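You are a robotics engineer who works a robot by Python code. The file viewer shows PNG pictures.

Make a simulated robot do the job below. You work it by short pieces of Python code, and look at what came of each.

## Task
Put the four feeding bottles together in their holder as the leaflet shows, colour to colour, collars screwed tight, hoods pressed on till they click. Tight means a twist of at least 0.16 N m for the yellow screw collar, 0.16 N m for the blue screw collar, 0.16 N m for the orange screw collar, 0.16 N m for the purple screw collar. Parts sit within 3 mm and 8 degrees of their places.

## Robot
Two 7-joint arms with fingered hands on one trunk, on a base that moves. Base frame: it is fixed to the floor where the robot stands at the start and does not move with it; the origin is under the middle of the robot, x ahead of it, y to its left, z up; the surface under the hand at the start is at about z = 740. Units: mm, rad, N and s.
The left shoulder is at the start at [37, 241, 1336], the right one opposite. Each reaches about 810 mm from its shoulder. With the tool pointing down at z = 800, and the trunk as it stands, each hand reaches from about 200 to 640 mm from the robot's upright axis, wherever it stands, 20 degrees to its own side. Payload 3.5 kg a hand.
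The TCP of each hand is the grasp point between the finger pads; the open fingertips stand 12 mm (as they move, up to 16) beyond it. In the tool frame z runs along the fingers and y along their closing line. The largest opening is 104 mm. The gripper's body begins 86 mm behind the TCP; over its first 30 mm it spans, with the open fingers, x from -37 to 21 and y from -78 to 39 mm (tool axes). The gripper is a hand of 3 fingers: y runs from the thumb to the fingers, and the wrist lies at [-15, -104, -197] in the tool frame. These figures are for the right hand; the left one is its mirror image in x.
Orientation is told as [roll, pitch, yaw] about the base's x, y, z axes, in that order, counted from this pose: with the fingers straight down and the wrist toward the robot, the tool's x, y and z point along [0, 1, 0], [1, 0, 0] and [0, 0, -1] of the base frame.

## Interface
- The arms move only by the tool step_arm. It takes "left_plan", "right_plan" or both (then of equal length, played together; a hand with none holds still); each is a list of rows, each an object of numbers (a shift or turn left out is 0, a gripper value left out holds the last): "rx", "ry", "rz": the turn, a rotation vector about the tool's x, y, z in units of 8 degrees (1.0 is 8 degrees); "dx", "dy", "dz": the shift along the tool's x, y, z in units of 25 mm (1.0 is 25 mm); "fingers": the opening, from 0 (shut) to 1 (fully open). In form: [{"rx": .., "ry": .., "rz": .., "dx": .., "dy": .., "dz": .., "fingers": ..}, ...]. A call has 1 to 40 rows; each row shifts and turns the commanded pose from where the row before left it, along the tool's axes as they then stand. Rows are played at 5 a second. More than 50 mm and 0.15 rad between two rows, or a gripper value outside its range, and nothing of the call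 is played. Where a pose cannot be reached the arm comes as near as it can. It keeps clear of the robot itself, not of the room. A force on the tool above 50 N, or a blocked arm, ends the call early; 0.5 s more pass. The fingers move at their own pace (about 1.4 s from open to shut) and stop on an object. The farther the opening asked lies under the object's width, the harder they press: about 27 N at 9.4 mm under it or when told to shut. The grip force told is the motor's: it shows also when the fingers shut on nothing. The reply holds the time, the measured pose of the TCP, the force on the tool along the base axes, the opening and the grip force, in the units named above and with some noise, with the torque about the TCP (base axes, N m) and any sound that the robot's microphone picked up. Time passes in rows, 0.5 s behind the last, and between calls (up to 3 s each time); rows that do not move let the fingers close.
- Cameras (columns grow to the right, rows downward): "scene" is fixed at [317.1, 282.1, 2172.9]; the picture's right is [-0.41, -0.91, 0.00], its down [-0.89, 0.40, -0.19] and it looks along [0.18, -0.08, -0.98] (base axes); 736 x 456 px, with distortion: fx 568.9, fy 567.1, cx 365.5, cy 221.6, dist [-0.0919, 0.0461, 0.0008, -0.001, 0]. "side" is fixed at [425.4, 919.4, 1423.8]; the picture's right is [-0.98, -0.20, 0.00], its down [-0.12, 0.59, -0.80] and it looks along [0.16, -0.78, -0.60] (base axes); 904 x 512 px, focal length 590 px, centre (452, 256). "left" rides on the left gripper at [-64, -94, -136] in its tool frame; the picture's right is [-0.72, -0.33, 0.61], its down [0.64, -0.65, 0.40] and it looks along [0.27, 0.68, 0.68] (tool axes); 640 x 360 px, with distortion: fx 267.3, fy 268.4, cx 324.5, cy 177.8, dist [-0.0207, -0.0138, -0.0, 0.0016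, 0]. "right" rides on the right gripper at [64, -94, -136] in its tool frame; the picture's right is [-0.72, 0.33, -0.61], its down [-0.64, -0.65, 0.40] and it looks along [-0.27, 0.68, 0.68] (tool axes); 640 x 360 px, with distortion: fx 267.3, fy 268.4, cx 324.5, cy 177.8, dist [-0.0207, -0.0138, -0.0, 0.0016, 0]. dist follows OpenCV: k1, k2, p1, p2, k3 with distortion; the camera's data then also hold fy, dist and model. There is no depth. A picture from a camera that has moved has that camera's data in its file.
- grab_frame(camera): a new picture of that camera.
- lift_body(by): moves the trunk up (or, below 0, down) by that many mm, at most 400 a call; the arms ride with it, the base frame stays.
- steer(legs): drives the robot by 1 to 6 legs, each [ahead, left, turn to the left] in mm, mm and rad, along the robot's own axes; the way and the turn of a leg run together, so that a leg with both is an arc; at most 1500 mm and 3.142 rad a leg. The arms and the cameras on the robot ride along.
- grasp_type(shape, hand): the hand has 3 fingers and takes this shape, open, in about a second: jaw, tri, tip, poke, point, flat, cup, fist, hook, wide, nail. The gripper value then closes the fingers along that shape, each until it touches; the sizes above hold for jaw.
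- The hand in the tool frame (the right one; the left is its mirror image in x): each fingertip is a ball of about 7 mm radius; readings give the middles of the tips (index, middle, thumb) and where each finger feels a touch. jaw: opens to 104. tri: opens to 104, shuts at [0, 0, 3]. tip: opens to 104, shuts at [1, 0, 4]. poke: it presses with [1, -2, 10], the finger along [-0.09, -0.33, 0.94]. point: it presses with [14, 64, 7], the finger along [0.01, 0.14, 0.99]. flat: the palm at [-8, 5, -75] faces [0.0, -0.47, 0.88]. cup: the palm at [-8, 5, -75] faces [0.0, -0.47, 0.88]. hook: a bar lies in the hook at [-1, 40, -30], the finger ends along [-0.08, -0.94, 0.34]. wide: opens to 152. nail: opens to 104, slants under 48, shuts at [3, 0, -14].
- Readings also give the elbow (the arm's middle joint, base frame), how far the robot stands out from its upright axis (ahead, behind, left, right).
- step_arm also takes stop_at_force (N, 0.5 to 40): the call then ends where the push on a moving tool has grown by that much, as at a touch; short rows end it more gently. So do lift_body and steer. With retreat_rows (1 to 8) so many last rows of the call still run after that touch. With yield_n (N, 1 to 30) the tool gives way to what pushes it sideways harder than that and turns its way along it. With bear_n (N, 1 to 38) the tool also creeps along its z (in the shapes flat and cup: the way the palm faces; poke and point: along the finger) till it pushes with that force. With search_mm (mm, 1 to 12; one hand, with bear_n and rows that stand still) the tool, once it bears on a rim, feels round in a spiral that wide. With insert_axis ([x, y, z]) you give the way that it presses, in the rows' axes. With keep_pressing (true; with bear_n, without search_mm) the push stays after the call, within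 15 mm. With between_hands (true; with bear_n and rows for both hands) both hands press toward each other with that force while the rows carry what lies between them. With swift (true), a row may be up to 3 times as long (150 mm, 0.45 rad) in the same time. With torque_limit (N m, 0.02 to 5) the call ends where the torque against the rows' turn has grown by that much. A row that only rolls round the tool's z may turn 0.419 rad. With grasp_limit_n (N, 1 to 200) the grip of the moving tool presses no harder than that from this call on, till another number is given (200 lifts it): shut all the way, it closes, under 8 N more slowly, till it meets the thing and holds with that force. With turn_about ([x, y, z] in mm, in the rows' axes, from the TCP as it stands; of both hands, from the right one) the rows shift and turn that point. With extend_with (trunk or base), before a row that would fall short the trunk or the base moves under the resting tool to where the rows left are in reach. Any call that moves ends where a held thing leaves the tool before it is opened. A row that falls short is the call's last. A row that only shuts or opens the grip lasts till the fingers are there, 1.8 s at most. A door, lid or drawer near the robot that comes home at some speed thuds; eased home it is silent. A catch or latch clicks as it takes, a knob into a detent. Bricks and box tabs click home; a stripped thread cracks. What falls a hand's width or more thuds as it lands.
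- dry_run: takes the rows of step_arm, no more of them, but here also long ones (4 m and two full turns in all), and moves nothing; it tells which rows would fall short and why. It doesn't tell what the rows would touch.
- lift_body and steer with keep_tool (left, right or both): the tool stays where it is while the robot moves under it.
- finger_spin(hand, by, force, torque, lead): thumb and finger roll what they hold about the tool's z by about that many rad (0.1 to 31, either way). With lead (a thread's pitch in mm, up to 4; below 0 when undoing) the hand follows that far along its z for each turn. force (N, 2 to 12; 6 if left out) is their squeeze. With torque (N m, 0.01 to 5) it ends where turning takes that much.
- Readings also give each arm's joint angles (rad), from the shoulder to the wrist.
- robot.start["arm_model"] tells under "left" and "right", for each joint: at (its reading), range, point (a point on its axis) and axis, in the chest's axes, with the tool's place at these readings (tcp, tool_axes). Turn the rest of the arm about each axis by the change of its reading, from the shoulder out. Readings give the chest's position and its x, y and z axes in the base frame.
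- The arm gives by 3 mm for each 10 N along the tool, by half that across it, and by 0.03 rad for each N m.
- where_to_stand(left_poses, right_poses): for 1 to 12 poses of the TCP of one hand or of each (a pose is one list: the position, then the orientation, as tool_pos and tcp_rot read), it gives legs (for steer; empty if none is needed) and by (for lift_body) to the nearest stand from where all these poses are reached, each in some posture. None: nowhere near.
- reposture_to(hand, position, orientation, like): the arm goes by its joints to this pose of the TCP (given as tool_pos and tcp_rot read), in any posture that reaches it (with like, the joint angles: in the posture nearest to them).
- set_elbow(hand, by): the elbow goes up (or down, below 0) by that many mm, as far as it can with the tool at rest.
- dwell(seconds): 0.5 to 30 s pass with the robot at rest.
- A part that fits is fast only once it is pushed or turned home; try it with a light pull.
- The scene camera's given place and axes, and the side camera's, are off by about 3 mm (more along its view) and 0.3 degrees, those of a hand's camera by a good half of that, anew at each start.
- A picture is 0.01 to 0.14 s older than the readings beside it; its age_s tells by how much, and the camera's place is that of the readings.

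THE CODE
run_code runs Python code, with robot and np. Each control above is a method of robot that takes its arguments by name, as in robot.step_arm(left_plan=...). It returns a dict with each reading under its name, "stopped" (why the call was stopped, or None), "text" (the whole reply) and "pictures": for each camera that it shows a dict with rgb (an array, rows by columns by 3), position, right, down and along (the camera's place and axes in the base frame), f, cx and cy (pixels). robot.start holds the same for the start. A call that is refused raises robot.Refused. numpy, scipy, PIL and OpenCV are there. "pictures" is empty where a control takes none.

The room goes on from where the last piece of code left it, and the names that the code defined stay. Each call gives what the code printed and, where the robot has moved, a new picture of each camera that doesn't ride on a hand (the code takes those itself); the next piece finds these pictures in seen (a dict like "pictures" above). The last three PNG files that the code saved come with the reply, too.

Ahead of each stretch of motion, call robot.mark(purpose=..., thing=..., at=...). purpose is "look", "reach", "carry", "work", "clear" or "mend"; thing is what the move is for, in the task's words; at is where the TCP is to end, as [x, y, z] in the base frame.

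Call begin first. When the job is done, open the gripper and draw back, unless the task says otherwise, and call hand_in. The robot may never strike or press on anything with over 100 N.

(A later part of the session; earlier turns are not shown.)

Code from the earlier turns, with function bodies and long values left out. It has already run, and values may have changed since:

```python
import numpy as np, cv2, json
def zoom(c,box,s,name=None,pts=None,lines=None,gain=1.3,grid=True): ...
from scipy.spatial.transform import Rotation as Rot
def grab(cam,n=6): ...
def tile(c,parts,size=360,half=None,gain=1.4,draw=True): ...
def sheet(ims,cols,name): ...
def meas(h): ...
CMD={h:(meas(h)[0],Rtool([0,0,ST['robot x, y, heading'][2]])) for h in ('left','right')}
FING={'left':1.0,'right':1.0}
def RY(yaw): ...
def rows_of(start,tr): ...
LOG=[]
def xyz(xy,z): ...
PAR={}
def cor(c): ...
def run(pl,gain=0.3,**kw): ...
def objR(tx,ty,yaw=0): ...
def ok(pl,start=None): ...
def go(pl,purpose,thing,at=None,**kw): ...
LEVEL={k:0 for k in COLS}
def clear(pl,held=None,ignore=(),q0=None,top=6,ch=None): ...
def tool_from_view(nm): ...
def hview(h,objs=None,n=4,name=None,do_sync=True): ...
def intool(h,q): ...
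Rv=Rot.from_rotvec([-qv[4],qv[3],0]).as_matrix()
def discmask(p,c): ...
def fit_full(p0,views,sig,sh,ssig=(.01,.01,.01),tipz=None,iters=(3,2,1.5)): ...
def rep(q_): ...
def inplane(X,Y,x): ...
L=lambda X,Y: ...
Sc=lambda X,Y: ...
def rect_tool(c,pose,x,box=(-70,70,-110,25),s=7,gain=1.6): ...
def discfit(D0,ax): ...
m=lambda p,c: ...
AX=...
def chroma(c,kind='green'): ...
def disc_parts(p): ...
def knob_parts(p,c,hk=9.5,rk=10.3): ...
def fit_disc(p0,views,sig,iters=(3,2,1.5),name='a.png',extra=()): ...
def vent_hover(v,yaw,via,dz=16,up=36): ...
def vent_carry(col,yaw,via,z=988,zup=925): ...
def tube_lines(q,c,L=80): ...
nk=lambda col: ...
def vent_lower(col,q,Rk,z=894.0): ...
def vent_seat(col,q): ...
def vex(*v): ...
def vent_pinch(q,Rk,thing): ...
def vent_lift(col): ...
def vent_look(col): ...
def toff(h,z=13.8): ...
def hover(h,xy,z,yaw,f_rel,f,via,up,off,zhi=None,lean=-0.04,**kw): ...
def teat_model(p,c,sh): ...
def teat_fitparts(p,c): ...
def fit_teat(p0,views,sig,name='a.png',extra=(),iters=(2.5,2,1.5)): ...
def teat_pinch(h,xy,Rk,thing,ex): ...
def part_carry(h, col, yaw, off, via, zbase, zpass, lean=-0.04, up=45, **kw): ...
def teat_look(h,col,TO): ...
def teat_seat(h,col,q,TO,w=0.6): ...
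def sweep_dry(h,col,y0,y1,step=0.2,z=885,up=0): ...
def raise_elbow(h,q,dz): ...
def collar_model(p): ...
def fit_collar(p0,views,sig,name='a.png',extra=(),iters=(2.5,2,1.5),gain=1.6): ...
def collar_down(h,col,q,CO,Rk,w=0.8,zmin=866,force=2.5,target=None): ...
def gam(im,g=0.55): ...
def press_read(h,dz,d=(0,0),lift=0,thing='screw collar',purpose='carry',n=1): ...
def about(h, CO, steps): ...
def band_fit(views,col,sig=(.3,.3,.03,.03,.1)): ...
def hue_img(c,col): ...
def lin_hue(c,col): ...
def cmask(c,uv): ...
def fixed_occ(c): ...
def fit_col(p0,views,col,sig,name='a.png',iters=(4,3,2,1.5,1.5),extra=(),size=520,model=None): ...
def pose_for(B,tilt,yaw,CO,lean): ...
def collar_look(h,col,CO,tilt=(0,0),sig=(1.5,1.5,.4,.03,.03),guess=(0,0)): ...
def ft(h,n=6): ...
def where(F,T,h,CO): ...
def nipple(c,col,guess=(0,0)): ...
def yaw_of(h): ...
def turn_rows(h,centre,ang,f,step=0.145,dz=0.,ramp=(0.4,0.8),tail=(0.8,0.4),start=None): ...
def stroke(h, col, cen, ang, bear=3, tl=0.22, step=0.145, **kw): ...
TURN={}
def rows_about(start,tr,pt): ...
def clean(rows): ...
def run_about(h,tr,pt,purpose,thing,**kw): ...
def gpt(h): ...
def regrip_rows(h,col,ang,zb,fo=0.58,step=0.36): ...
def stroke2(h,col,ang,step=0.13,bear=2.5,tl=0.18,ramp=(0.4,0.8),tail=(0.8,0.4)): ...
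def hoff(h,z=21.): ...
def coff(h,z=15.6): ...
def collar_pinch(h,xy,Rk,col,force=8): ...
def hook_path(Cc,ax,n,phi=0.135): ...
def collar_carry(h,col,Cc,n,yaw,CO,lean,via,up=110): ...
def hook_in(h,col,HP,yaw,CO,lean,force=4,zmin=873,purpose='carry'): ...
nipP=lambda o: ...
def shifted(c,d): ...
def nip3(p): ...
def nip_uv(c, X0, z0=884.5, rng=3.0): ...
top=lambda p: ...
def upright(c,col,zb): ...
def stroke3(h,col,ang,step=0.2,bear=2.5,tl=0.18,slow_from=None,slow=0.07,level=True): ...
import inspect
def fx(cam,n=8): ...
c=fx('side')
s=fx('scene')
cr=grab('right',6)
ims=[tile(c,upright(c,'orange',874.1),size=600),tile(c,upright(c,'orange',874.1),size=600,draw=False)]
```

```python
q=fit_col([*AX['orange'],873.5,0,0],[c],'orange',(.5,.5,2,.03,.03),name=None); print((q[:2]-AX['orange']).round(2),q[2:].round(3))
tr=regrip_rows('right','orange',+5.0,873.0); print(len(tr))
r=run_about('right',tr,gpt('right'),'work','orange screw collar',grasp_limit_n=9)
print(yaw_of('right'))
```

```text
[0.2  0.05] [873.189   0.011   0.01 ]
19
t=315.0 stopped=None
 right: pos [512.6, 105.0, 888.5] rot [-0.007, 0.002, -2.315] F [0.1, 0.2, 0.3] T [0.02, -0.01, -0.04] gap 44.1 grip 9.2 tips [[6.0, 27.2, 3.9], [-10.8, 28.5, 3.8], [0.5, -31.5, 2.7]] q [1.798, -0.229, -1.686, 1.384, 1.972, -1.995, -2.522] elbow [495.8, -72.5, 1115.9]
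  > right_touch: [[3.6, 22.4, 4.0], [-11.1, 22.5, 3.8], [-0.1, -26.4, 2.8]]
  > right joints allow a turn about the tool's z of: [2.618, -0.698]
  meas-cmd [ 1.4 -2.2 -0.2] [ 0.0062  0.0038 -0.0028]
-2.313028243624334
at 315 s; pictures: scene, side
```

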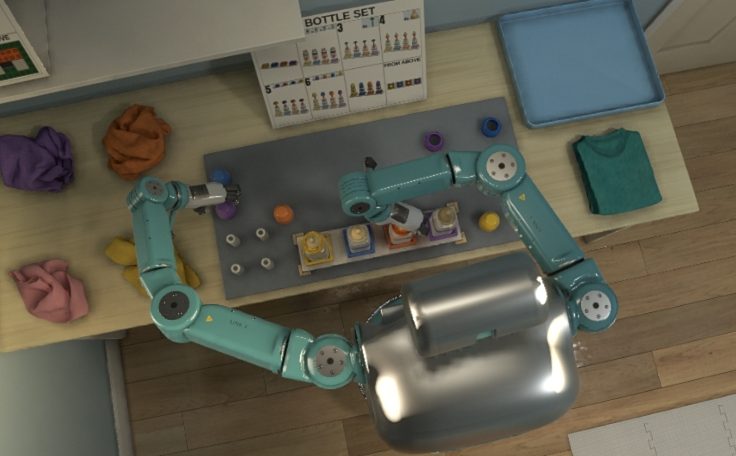

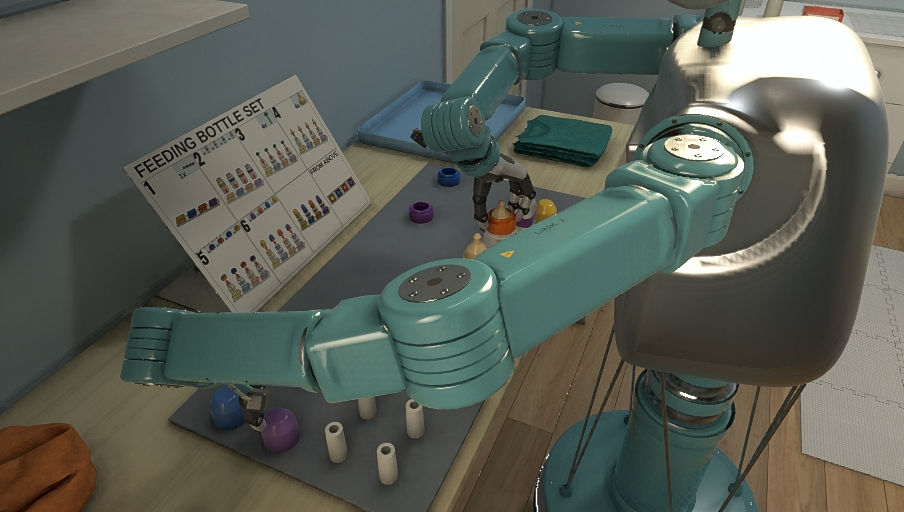

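```python
p_,R_=CMD['right']; print('cmd centre',(p_+R_@gpt('right'))[:2]-AX['orange']); p,R=meas('right'); print('meas centre',(p+R@gpt('right'))[:2]-AX['orange'])
c=fx('side'); s=fx('scene')
q=fit_col([*AX['orange'],873.2,0,0],[c],'orange',(1.5,1.5,.5,.03,.03),name='a.png'); print((q[:2]-AX['orange']).round(2),q[2:].round(3))
for L in LOG[-8:]:
    print(L['clock'],np.round(L['right_tool_pos'],1),np.round(L['right_tcp_rot'],3), L['stopped'])
```

```text
cmd centre [ 0.42064269 -0.65245202]
meas centre [ 1.40217465 -2.17489301]
[0.41 0.35] [873.127  -0.017  -0.006]
284.2 [ 643.2 -150.6  804.8] [ 0.001 -0.017  2.55 ] None
286.4 [ 643.2 -150.5  804.9] [ 0.001 -0.017  2.55 ] stopped in row 4 (left hand): the torque grew by the amount asked; the commanded pose is now the measured one
291.8 [ 643.3 -150.6  804.9] [ 0.001 -0.017  2.55 ] None
294.5 [ 642.  -149.7  766.8] [ 0.001 -0.017  2.55 ] None
299.0 [516.6 112.6 908.8] [ 0.001 -0.148 -2.263] None
302.5 [512.4 107.7 892.9] [-0.001 -0.023 -2.264] stopped in row 15 (right hand): the force on the tool changed by as much as was asked; the commanded pose now lies on the row's line, as far along as the tool got
308.9 [514.1 111.9 890. ] [ 0.003 -0.001 -1.029] None
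315.0 [512.6 105.  888.5] [-0.007  0.002 -2.315] None
at 315 s; pictures: a.png
```

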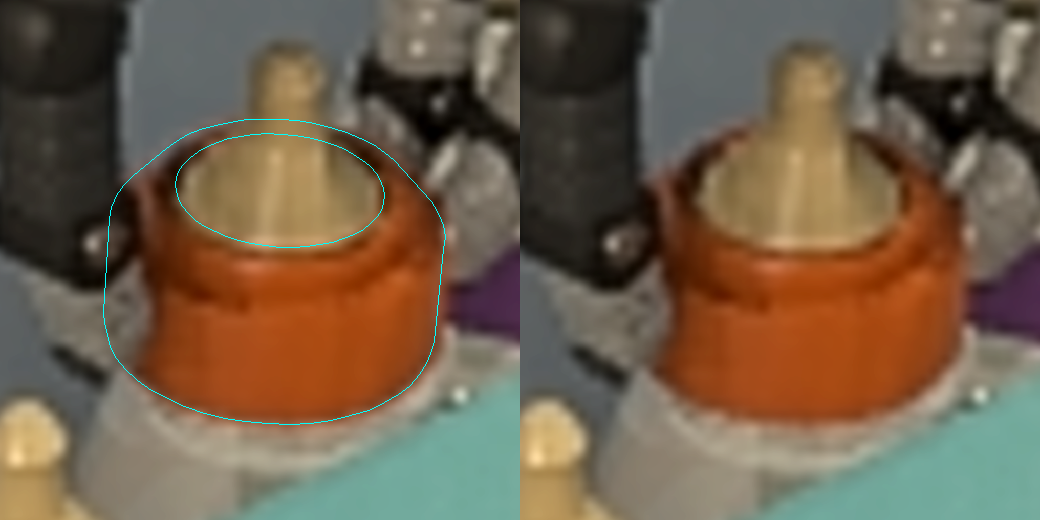

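```python
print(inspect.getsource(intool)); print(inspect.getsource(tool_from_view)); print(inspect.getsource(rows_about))
cr,nm=hview('right',n=8,objs=vex(),do_sync=False)
q=fit_col([*AX['orange'],873.2,0,0],[cr],'orange',(2.5,2.5,.4,.02,.02),name='a.png'); print((q[:2]-AX['orange']).round(2),q[2:].round(3)); 
zoom(cr,(0,0,640,360),2,'b.png',grid=False,gain=1.6)
pv,Rv=tool_from_view('right',nm)[:2] if True else None
print(pv, Rv.T@(q[:3]-pv))
```

```text
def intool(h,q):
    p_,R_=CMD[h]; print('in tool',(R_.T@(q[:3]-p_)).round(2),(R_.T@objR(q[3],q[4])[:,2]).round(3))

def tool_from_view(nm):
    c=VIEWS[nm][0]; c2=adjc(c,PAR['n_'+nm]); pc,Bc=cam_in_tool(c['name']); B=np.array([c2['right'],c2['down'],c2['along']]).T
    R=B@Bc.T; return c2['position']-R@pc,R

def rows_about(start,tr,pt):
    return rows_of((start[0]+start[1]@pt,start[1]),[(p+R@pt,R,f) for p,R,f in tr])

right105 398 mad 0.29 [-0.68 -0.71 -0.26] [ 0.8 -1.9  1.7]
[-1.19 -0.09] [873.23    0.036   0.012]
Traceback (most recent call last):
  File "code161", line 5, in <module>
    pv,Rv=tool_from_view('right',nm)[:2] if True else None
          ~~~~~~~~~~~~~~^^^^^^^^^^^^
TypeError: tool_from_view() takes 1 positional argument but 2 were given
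at 315 s; pictures: a.png, b.png
```

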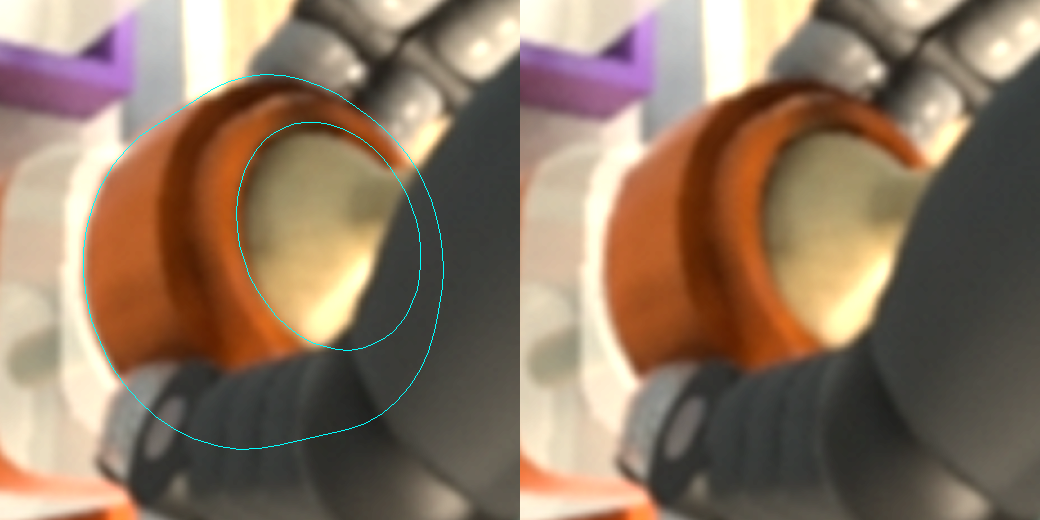

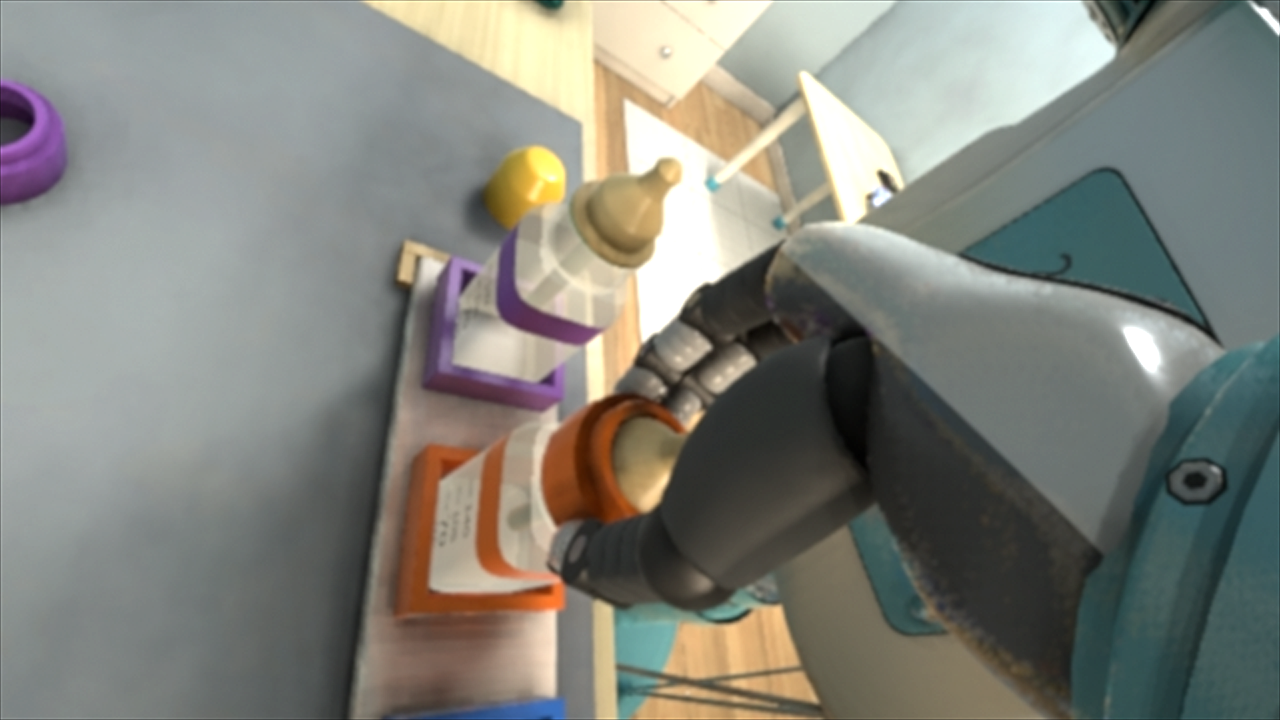

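```python
pv,Rv=tool_from_view(nm); print(pv, (Rv.T@(q[:3]-pv)).round(2), (Rv.T@objR(q[3],q[4])[:,2]).round(3))
q2=fit_col([*AX['orange'],873.2,0,0],[cr],'orange',(2.5,2.5,.2,.004,.004),name=None); print((q2[:2]-AX['orange']).round(2),q2[2:].round(3),(Rv.T@(q2[:3]-pv)).round(2)); 
```

```text
[512.67792611 106.20033196 888.00374646] [-5.29  0.37 14.8 ] [ 0.013 -0.035 -0.999]
[-0.79  0.09] [873.01    0.011  -0.001] [-5.12 -0.03 15.02]
at 315 s; pictures: none, as the robot has not moved
```

```python
def stroke4(h,col,ang,step=0.2,bear=2.5,tl=0.18,slow_from=None,slow=0.07,pt=None,recentre=1.0):
    import re
    p_,R_=CMD[h]; pt=gpt(h) if pt is None else np.array(pt,float); y0=yaw_of(h); c_=p_+R_@pt; tr=[]; e0=xyz(AX[col],c_[2])-c_
    a0=-0.06; R_=RY(y0+a0); tr.append((c_-R_@pt,R_,0.0))
    tot=abs(ang)-abs(a0); a=[]; s=0; v=step*0.4
    while s<tot-1e-6:
        vm=step if (slow_from is None or s+abs(a0)<slow_from-step) else slow
        v=min(vm,v+step*0.35,max(0.04,np.sqrt(2*step*0.3*(tot-s))*0.8),tot-s); s+=v; a.append(s)
    for s in a:
        R2=R_@Rot.from_rotvec([0,0,s]).as_matrix(); tr.append((c_+recentre*e0*min(1,s/1.2)-R2@pt,R2,0.0))
    assert len(tr)<=40,len(tr)
    kw=dict(torque_limit=tl) if tl else {}
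    if bear: kw['bear_n']=bear
    print('e0',e0.round(2))
    r=run_about(h,tr,pt,'work','%s screw collar'%col,**kw)
    row=len(tr)
    if r['stopped'] and 'row' in r['stopped']: row=int(re.search(r'row (\d+)',r['stopped']).group(1))
    exp=-(abs(a0)+([0]*(len(tr)-len(a))+a)[row-1])
    dy=(yaw_of(h)-y0-exp+np.pi)%(2*np.pi)-np.pi+exp; TURN[col]=TURN.get(col,0)+dy; print(len(tr),'rows; turned %.2f of %.2f, in all %.2f'%(dy,ang,TURN[col]),'B',(CMD[h][0]+CMD[h][1]@(pt+[0,0,15.5])-xyz(AX[col],0)).round(1)); return r
r=stroke4('right','orange',-5.0,slow_from=4.3,tl=0.17,pt=(-4.4,-0.6,0))
```

```text
e0 [ 0.89 -0.28  0.  ]
t=319.3 stopped=None
 right: pos [507.3, 113.8, 884.6] rot [0.005, -0.004, 0.562] F [0.3, 0.5, 1.8] T [-0.01, 0.01, 0.01] gap 42.3 grip 9.0 tips [[6.5, 24.7, 3.5], [-10.8, 28.5, 3.8], [0.2, -31.2, 2.8]] q [1.696, 0.309, -1.635, 2.34, 0.826, -1.37, 1.323] elbow [466.0, -232.3, 1089.7]
  > right_touch: [[3.9, 22.0, 3.9], [-10.7, 23.0, 3.8], [0.0, -25.6, 3.2]]
  > right hand out of reach, approached as far as the arm can: row 19 (row 19: the arm would meet the robot's body; short by 1.0 mm and 0.192 rad)
  > right joints allow a turn about the tool's z of: [1.745, -4.014]
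  meas-cmd [-6.5  2.4 -4. ] [ 0.0044 -0.0056  1.5918]
34 rows; turned -3.41 of -5.00, in all -8.46 B [ -0.5   0.2 869.1]
at 319 s; pictures: scene, side
```

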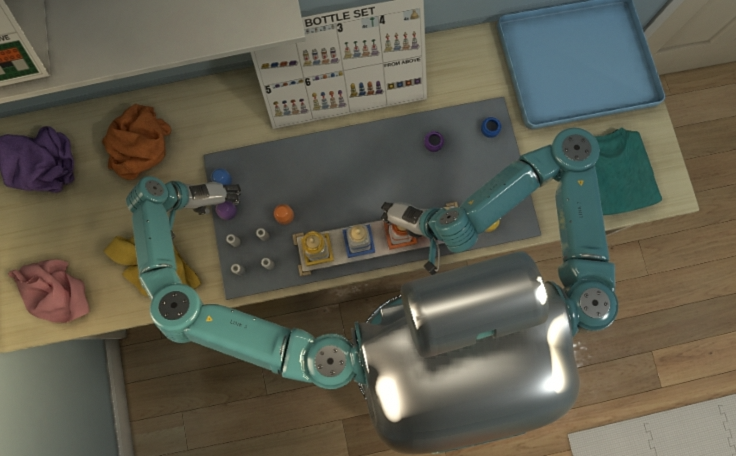

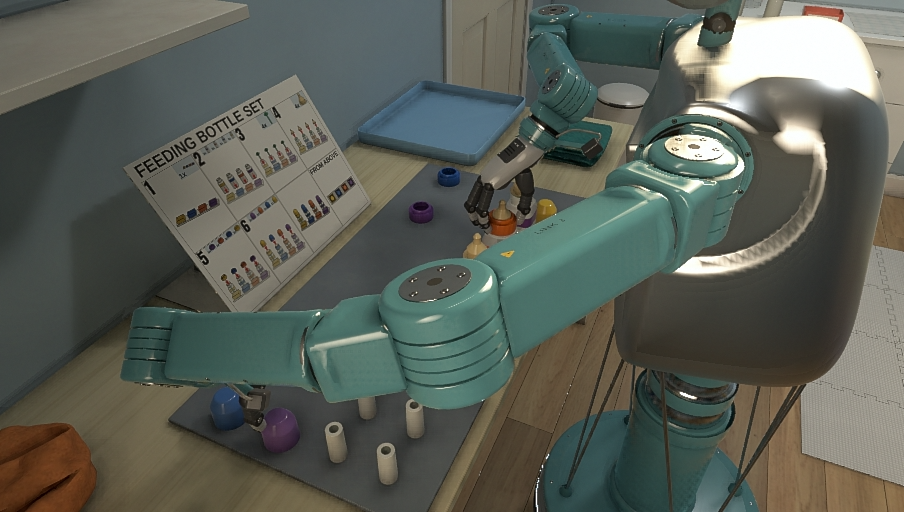

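```python
c=fx('side')
q=fit_col([*AX['orange'],869.1,0,0],[c],'orange',(.7,.7,1.5,.02,.02),name='a.png'); print((q[:2]-AX['orange']).round(2),q[2:].round(3))
tr=regrip_rows('right','orange',+2.9,868.6); print(len(tr))
r=run_about('right',tr,gpt('right'),'work','orange screw collar',grasp_limit_n=9)
print(yaw_of('right'))
```

```text
[-0.1  -0.32] [870.943  -0.007  -0.011]
13
t=324.4 stopped=None
 right: pos [511.3, 106.3, 883.8] rot [0.005, -0.001, -2.822] F [0.0, -0.1, 0.3] T [-0.01, 0.01, -0.01] gap 43.6 grip 9.1 tips [[7.3, 28.3, 3.9], [-9.9, 29.0, 3.7], [0.2, -31.2, 2.8]] q [1.731, -0.136, -1.621, 1.351, 2.072, -1.885, -2.117] elbow [495.9, -103.3, 1097.4]
  > right_touch: [[4.7, 23.4, 3.3], [-9.9, 24.3, 4.3], [-1.5, -24.1, 3.2]]
  > right joints allow a turn about the tool's z of: [4.538, -1.047]
  meas-cmd [ 1.5 -0.5 -0.5] [-0.0051 -0.0006 -0.0008]
-2.821429189851486
at 324 s; pictures: scene, side, a.png
```

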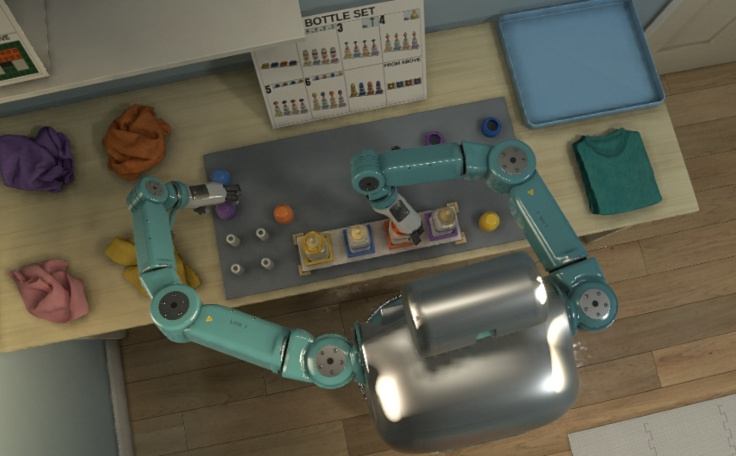

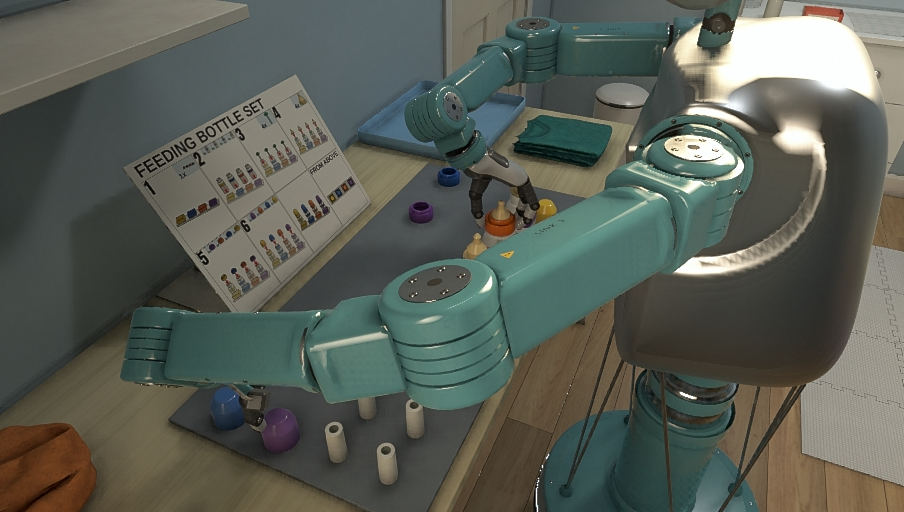

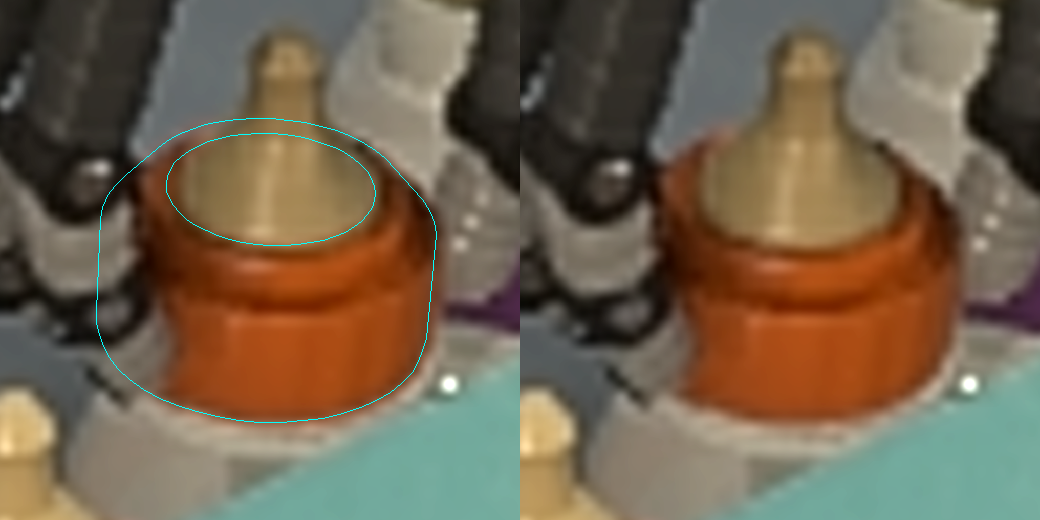

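```python
tr=turn_rows('right',AX['orange'],-4.6,0.0,step=0.2)
d=robot.dry_run(right_plan=rows_of(CMD['right'],tr)); print(d['text']); print([round(float(yaw_of('right')+2*np.pi-4.6*(i+1)/len(tr)),2) for i in range(len(tr))])
c=fx('side')
q=fit_col([*AX['orange'],870.9,0,0],[c],'orange',(.7,.7,1.5,.02,.02),name='a.png'); print((q[:2]-AX['orange']).round(2),q[2:].round(3))
cr,nm=hview('right',n=8,objs=vex(),do_sync=False)
q=fit_col([*AX['orange'],870.9,0,0],[cr],'orange',(2.5,2.5,.5,.004,.004),name='b.png'); pv,Rv=tool_from_view(nm);print((q[:2]-AX['orange']).round(2),q[2:].round(3),(Rv.T@(q[:3]-pv)).round(2)); 
zoom(cr,(0,0,640,360),2,'c.png',grid=False,gain=1.6)
```

```text
every row is in reach
right fingertips at the last pose, as now bent (base frame): [[529.0, 88.0, 881.0], [514.0, 80.0, 881.0], [499.0, 139.0, 882.0]]
[3.28, 3.09, 2.91, 2.73, 2.54, 2.36, 2.17, 1.99, 1.81, 1.62, 1.44, 1.25, 1.07, 0.89, 0.7, 0.52, 0.33, 0.15, -0.03, -0.22, -0.4, -0.59, -0.77, -0.95, -1.14]
[ 0.39 -0.06] [870.797  -0.006   0.005]
right106 392 mad 0.24 [-1.13 -0.38 -0.81] [ 0.9 -2.8 -0. ]
[-1.76  0.48] [869.898   0.009  -0.006] [-4.84  1.28 14.27]
at 324 s; pictures: scene, side, a.png, b.png, c.png
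```

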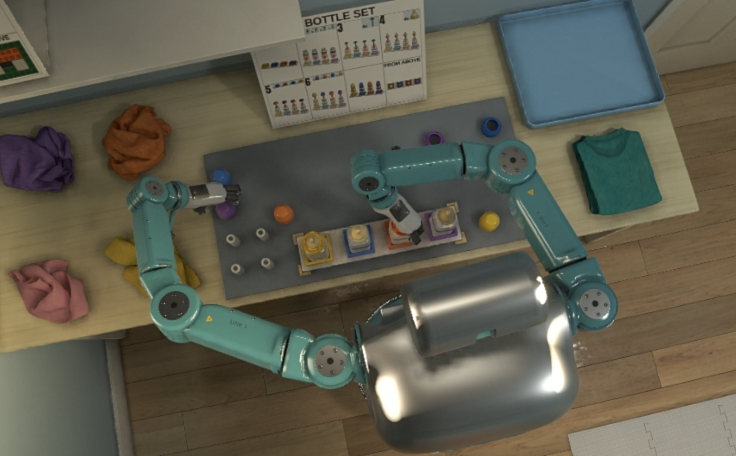

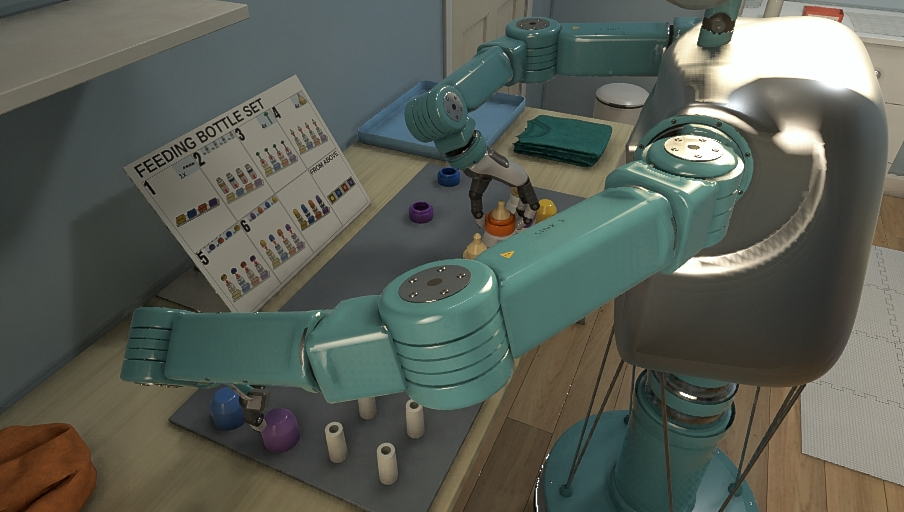

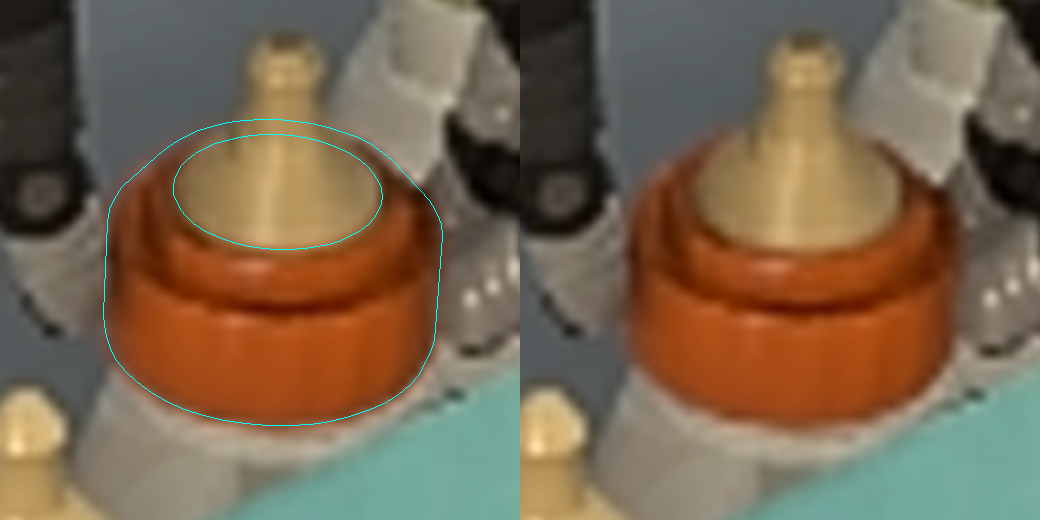

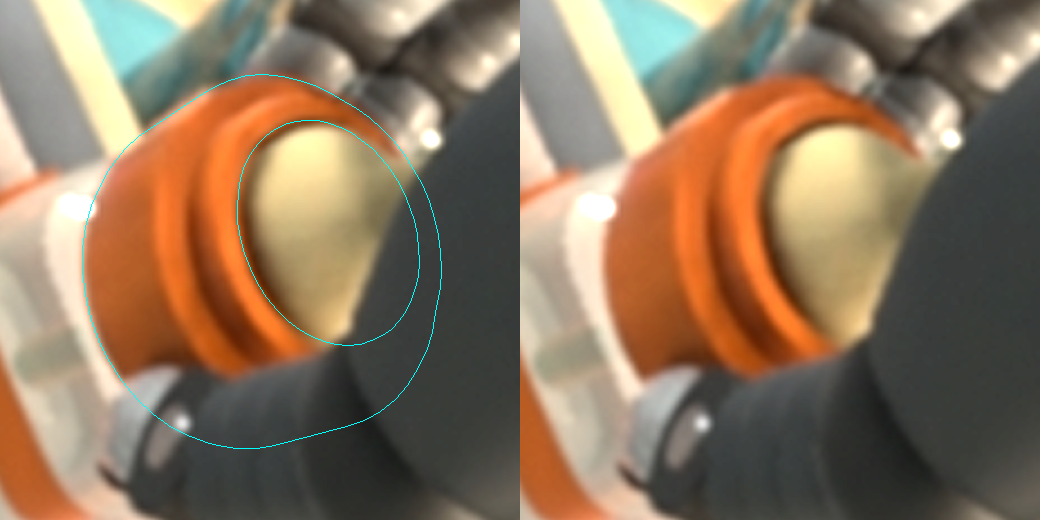

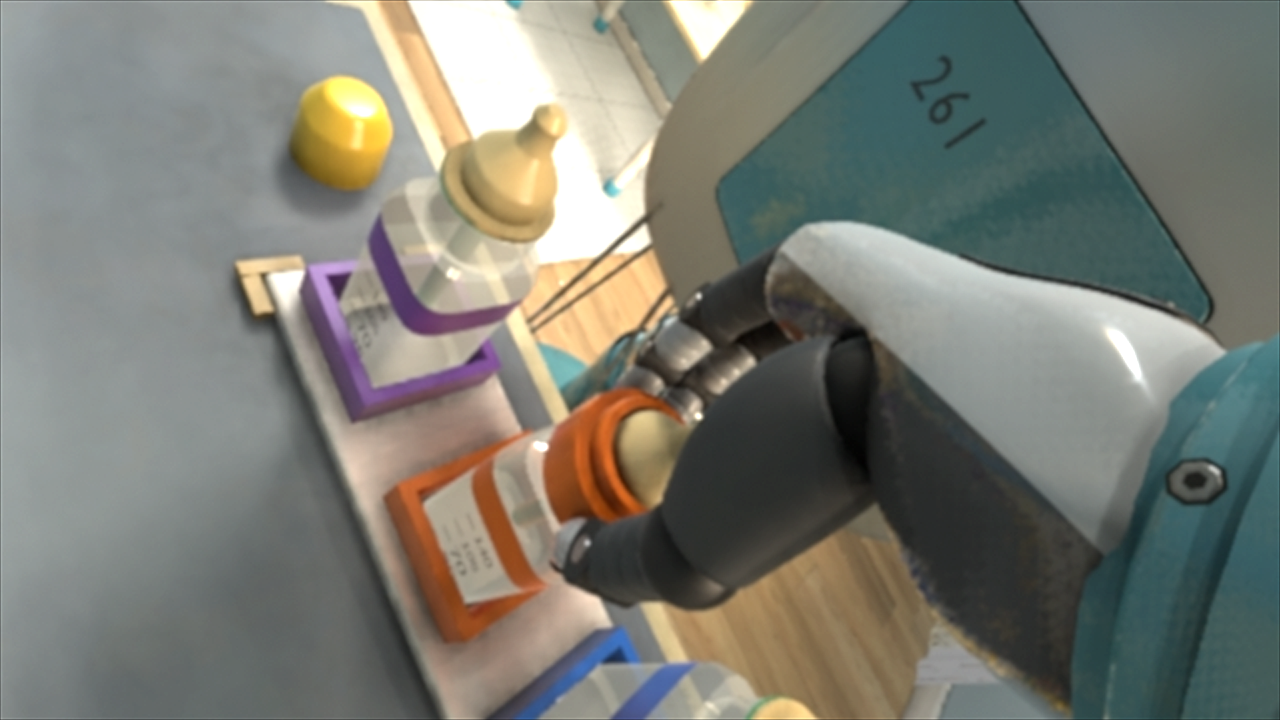

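```python
r=stroke4('right','orange',-4.3,step=0.125,tl=0.14,pt=(-4.2,-0.2,0),bear=2.0,recentre=0.7)
```

```text
e0 [ 0.56 -1.    0.  ]
DRY: right hand would fall short: row 25, 26, 27, 28, 29, 30, 31, 32, 33, 34, 35, 36 (row 25: the arm would meet the robot's body; short by 1.0 mm and 0.122 rad; another posture of the arm reaches the last pose; with extend_with the robot looks for a place from which the rows are in reach)
Traceback (most recent call last):
  File "code166", line 1, in <module>
    r=stroke4('right','orange',-4.3,step=0.125,tl=0.14,pt=(-4.2,-0.2,0),bear=2.0,recentre=0.7)
  File "code163", line 15, in stroke4
    r=run_about(h,tr,pt,'work','%s screw collar'%col,**kw)
  File "code140", line 9, in run_about
    assert ok({h:tr}); mark(purpose,thing,tr[-1][0])
           ~~^^^^^^^^
AssertionError
at 324 s; pictures: scene, side
```

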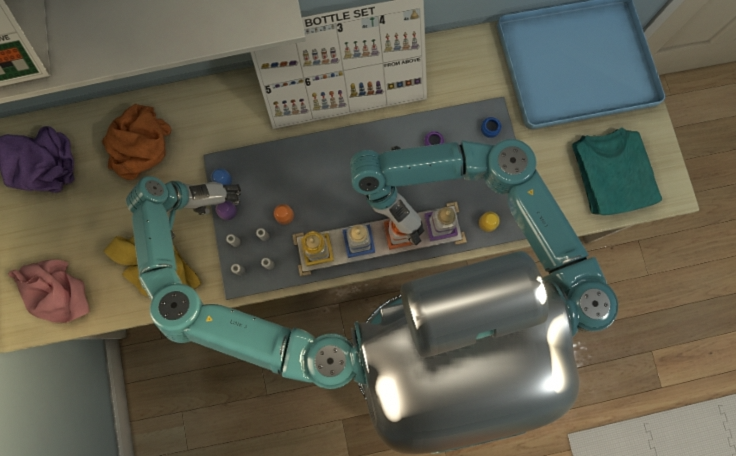

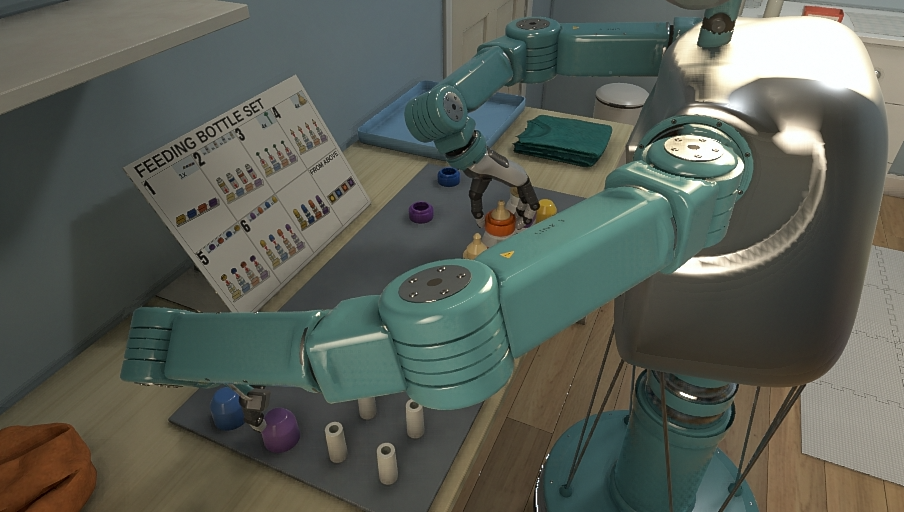

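```python
r=stroke4('right','orange',-2.82,step=0.125,tl=0.14,pt=(-4.2,-0.2,0),bear=2.0,recentre=0.7)
```

```text
e0 [ 0.56 -1.    0.  ]
t=326.8 stopped=stopped in row 10 (right hand): the torque grew by the amount asked; the commanded pose is now the measured one
 right: pos [506.5, 105.8, 883.6] rot [0.009, 0.007, 2.555] F [0.0, -0.4, 0.8] T [-0.01, 0.01, -0.01] gap 41.9 grip 8.9 tips [[6.5, 27.2, 4.2], [-11.1, 28.2, 4.1], [2.7, -29.7, 3.1]] q [1.658, 0.157, -1.529, 1.609, 2.073, -1.454, -1.353] elbow [481.9, -191.8, 1077.5]
  > right_touch: [[4.9, 22.0, 4.0], [-10.1, 23.7, 4.2], [1.3, -25.0, 4.0]]
  > right joints allow a turn about the tool's z of: [1.92, -2.094]
  > stopped in row 10 (right hand): the torque grew by the amount asked; the commanded pose is now the measured one
  meas-cmd [-0.7 -7.6 -0.5] [-0.0085  0.0103  1.9132]
25 rows; turned -0.91 of -2.82, in all -9.36 B [ -0.7  -0.6 868.1]
at 327 s; pictures: scene, side
```

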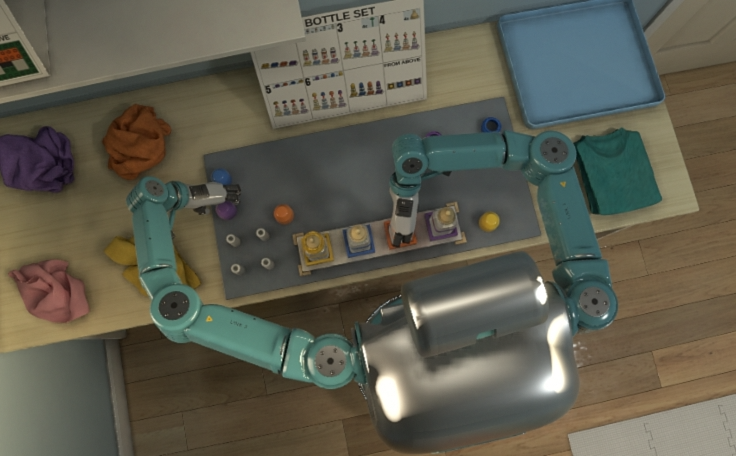

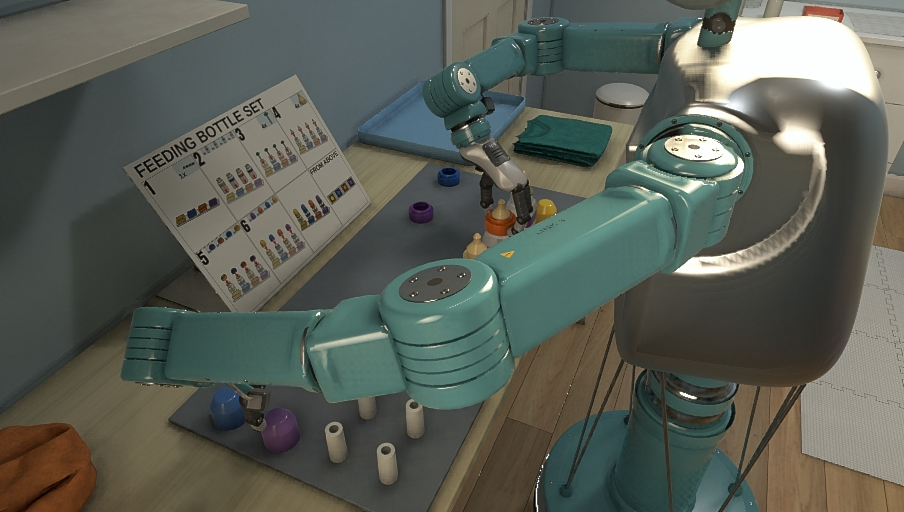

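```python
r=stroke2('right','orange',-0.3,step=0.03,bear=None,tl=0.22,ramp=(),tail=())
F,T=ft('right',2)
```

```text
t=329.7 stopped=stopped in row 10 (right hand): the torque grew by the amount asked; the commanded pose is now the measured one
 right: pos [505.3, 106.7, 884.0] rot [0.012, 0.005, 2.301] F [0.3, -0.6, 0.8] T [-0.04, 0.0, 0.19] gap 41.4 grip 9.2 tips [[6.5, 27.2, 4.2], [-9.9, 28.7, 4.0], [-0.6, -29.9, 3.3]] q [1.667, 0.243, -1.543, 1.721, 2.033, -1.286, -1.119] elbow [474.9, -214.4, 1079.7]
  > right_touch: [[4.5, 21.9, 4.1], [-9.8, 23.8, 3.9], [-1.0, -24.7, 3.1]]
  > right joints allow a turn about the tool's z of: [1.571, -2.269]
  > stopped in row 10 (right hand): the torque grew by the amount asked; the commanded pose is now the measured one
  meas-cmd [-0.7  0.2  0.4] [-0.0002  0.007   0.046 ]
turned -0.25 of -0.30, in all -9.62
F [-0.52 -0.12  0.36] [0.6 0.2] T [0.    0.015 0.2  ] sd [0.02  0.005 0.01 ] t 330.7
at 331 s; pictures: scene, side
```

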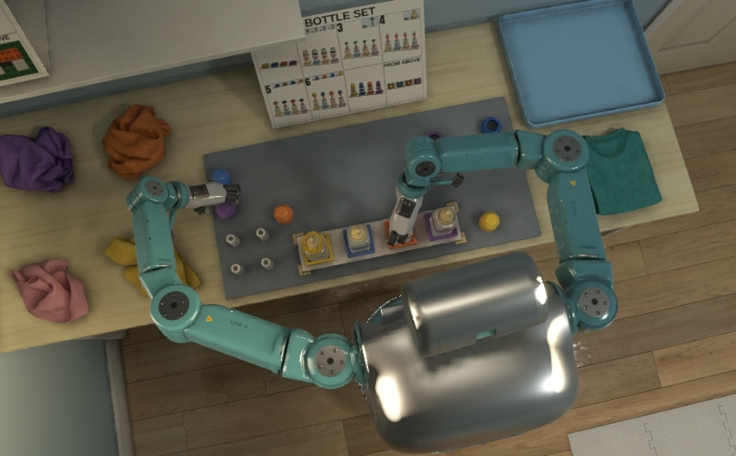

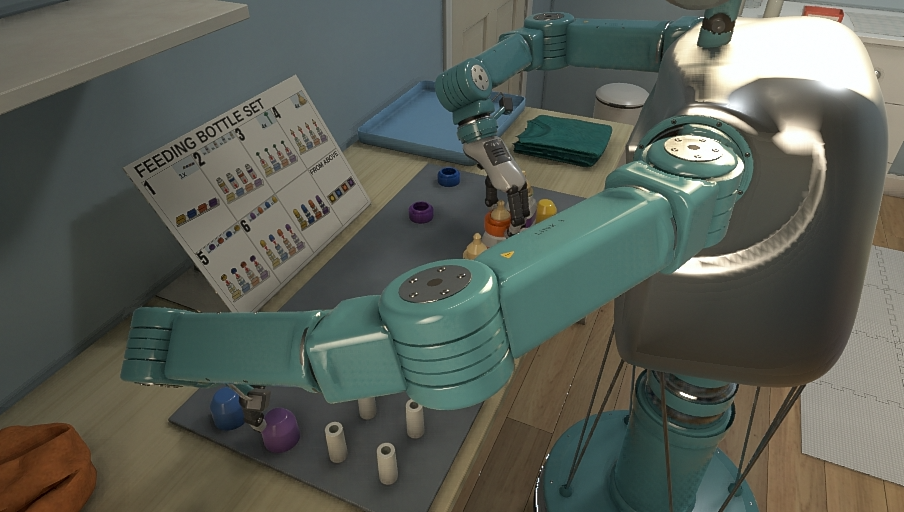

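```python
r=stroke2('right','orange',-0.075,step=0.025,bear=None,tl=None,ramp=(),tail=())
F,T=ft('right',1)
c=fx('side')
q=fit_col([*AX['orange'],870,0,0],[c],'orange',(.7,.7,1.5,.02,.02),name='a.png'); print((q[:2]-AX['orange']).round(2),q[2:].round(3))
```

```text
t=331.7 stopped=None
 right: pos [504.1, 107.4, 885.4] rot [0.011, 0.004, 2.232] F [-2.3, -1.5, 0.2] T [-0.02, 0.0, 0.29] gap 41.4 grip 8.9 tips [[6.4, 26.9, 3.4], [-9.9, 28.7, 4.0], [0.3, -30.1, 3.4]] q [1.667, 0.264, -1.545, 1.752, 2.014, -1.246, -1.051] elbow [472.9, -221.4, 1080.9]
  > right_touch: [[3.5, 22.5, 3.9], [-9.6, 24.1, 5.1], [1.2, -24.0, 2.8]]
  > right joints allow a turn about the tool's z of: [1.571, -2.443]
  meas-cmd [-1.1  0.5  1.4] [0.0019 0.0007 0.006 ]
turned -0.07 of -0.07, in all -9.69
F [-1.89 -0.56  0.11] [0.1] T [ 0.02 -0.01  0.25] sd [0. 0. 0.] t 332.2
[0.59 0.11] [870.255   0.004   0.022]
at 332 s; pictures: scene, side, a.png
```

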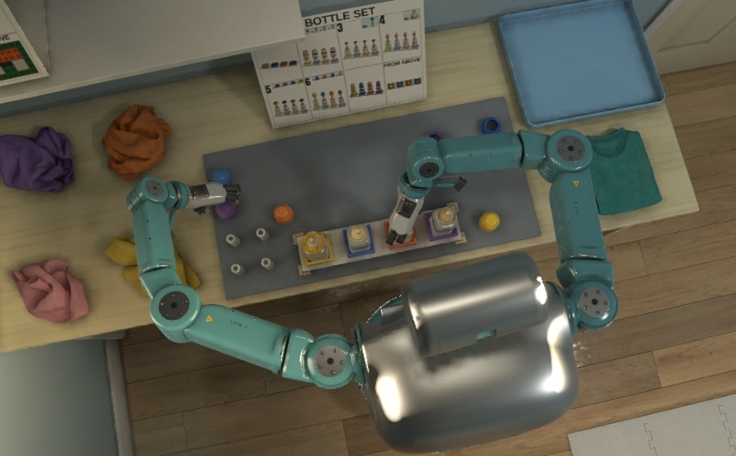

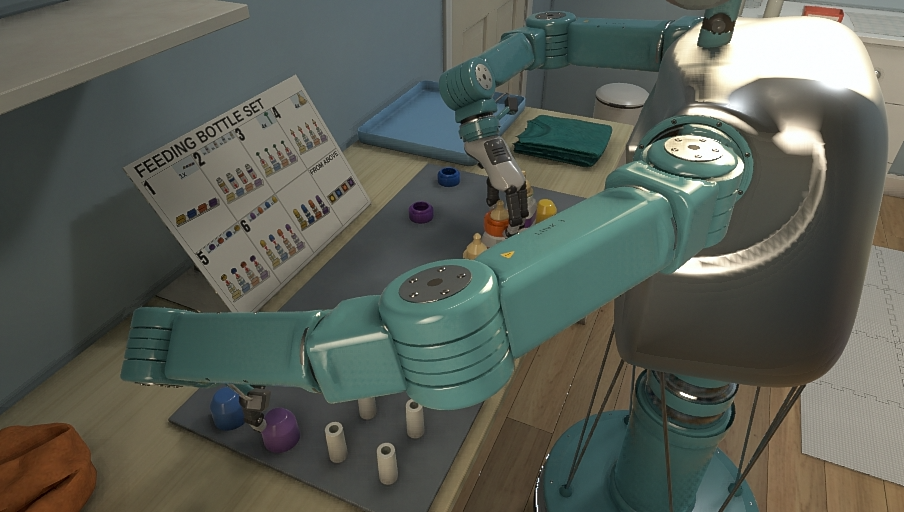

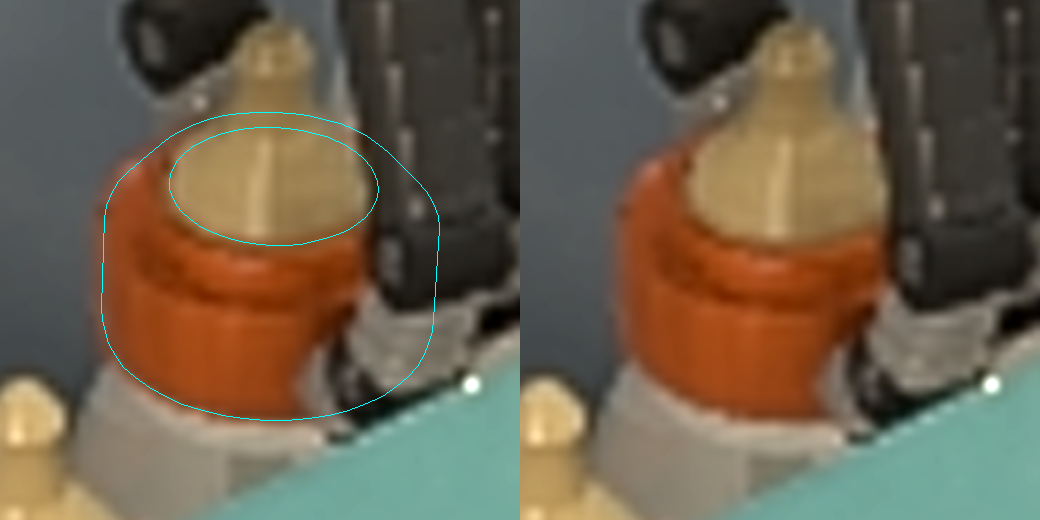

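```python
LEVEL['orange']=4
pl,Rk,tp=hover('right',PAR['c_purple'],806,2.55,0.58,0.58,[],62,coff('right'),lean=-0.015)
qe=clear(pl,ignore=('orange',)); print(ok(pl)); 
for t in pl['right']: print(t[0].round(0),round(float(np.arctan2(t[1][1,1],t[1][0,1])),2),t[2])
```

```text
right rows 14 ikerr 20.9 end q [ 1.6  -0.16 -1.53  0.05  1.86 -1.91 -2.52] elbow [ 490. -116. 1060.] min elbow z 1060
    [('tip', 'A_orange', -7, 4), ('fing', 'A_orange', 1, 4), ('thumb', 'A_orange', 6, 0), ('palm', 'A_orange', 15, 0), ('tip', 'c_purple', 19, 13), ('thumb', 'c_purple', 35, 13)]
DRY: right hand would fall short: row 11, 12, 14 (row 11: the arm is stretched; short by 20.0 mm and 0.017 rad; the last pose is in reach with the trunk moved by -150.0 mm; with extend_with the robot looks for a place from which the rows are in reach)
False
[505. 107. 884.] 2.23 0.58
[505. 107. 894.] 2.23 0.58
[505. 107. 915.] 2.23 0.58
[517.  95. 938.] 2.25 0.58
[544.  69. 929.] 2.29 0.58
[571.  42. 916.] 2.34 0.58
[597.  16. 904.] 2.39 0.58
[624. -11. 892.] 2.43 0.58
[651. -37. 880.] 2.48 0.58
[675. -61. 867.] 2.52 0.58
[689. -74. 846.] 2.54 0.58
[692. -77. 826.] 2.55 0.5800000000000001
[692. -78. 812.] 2.55 0.58
[692. -78. 806.] 2.55 0.58
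at 332 s; pictures: scene, side
```

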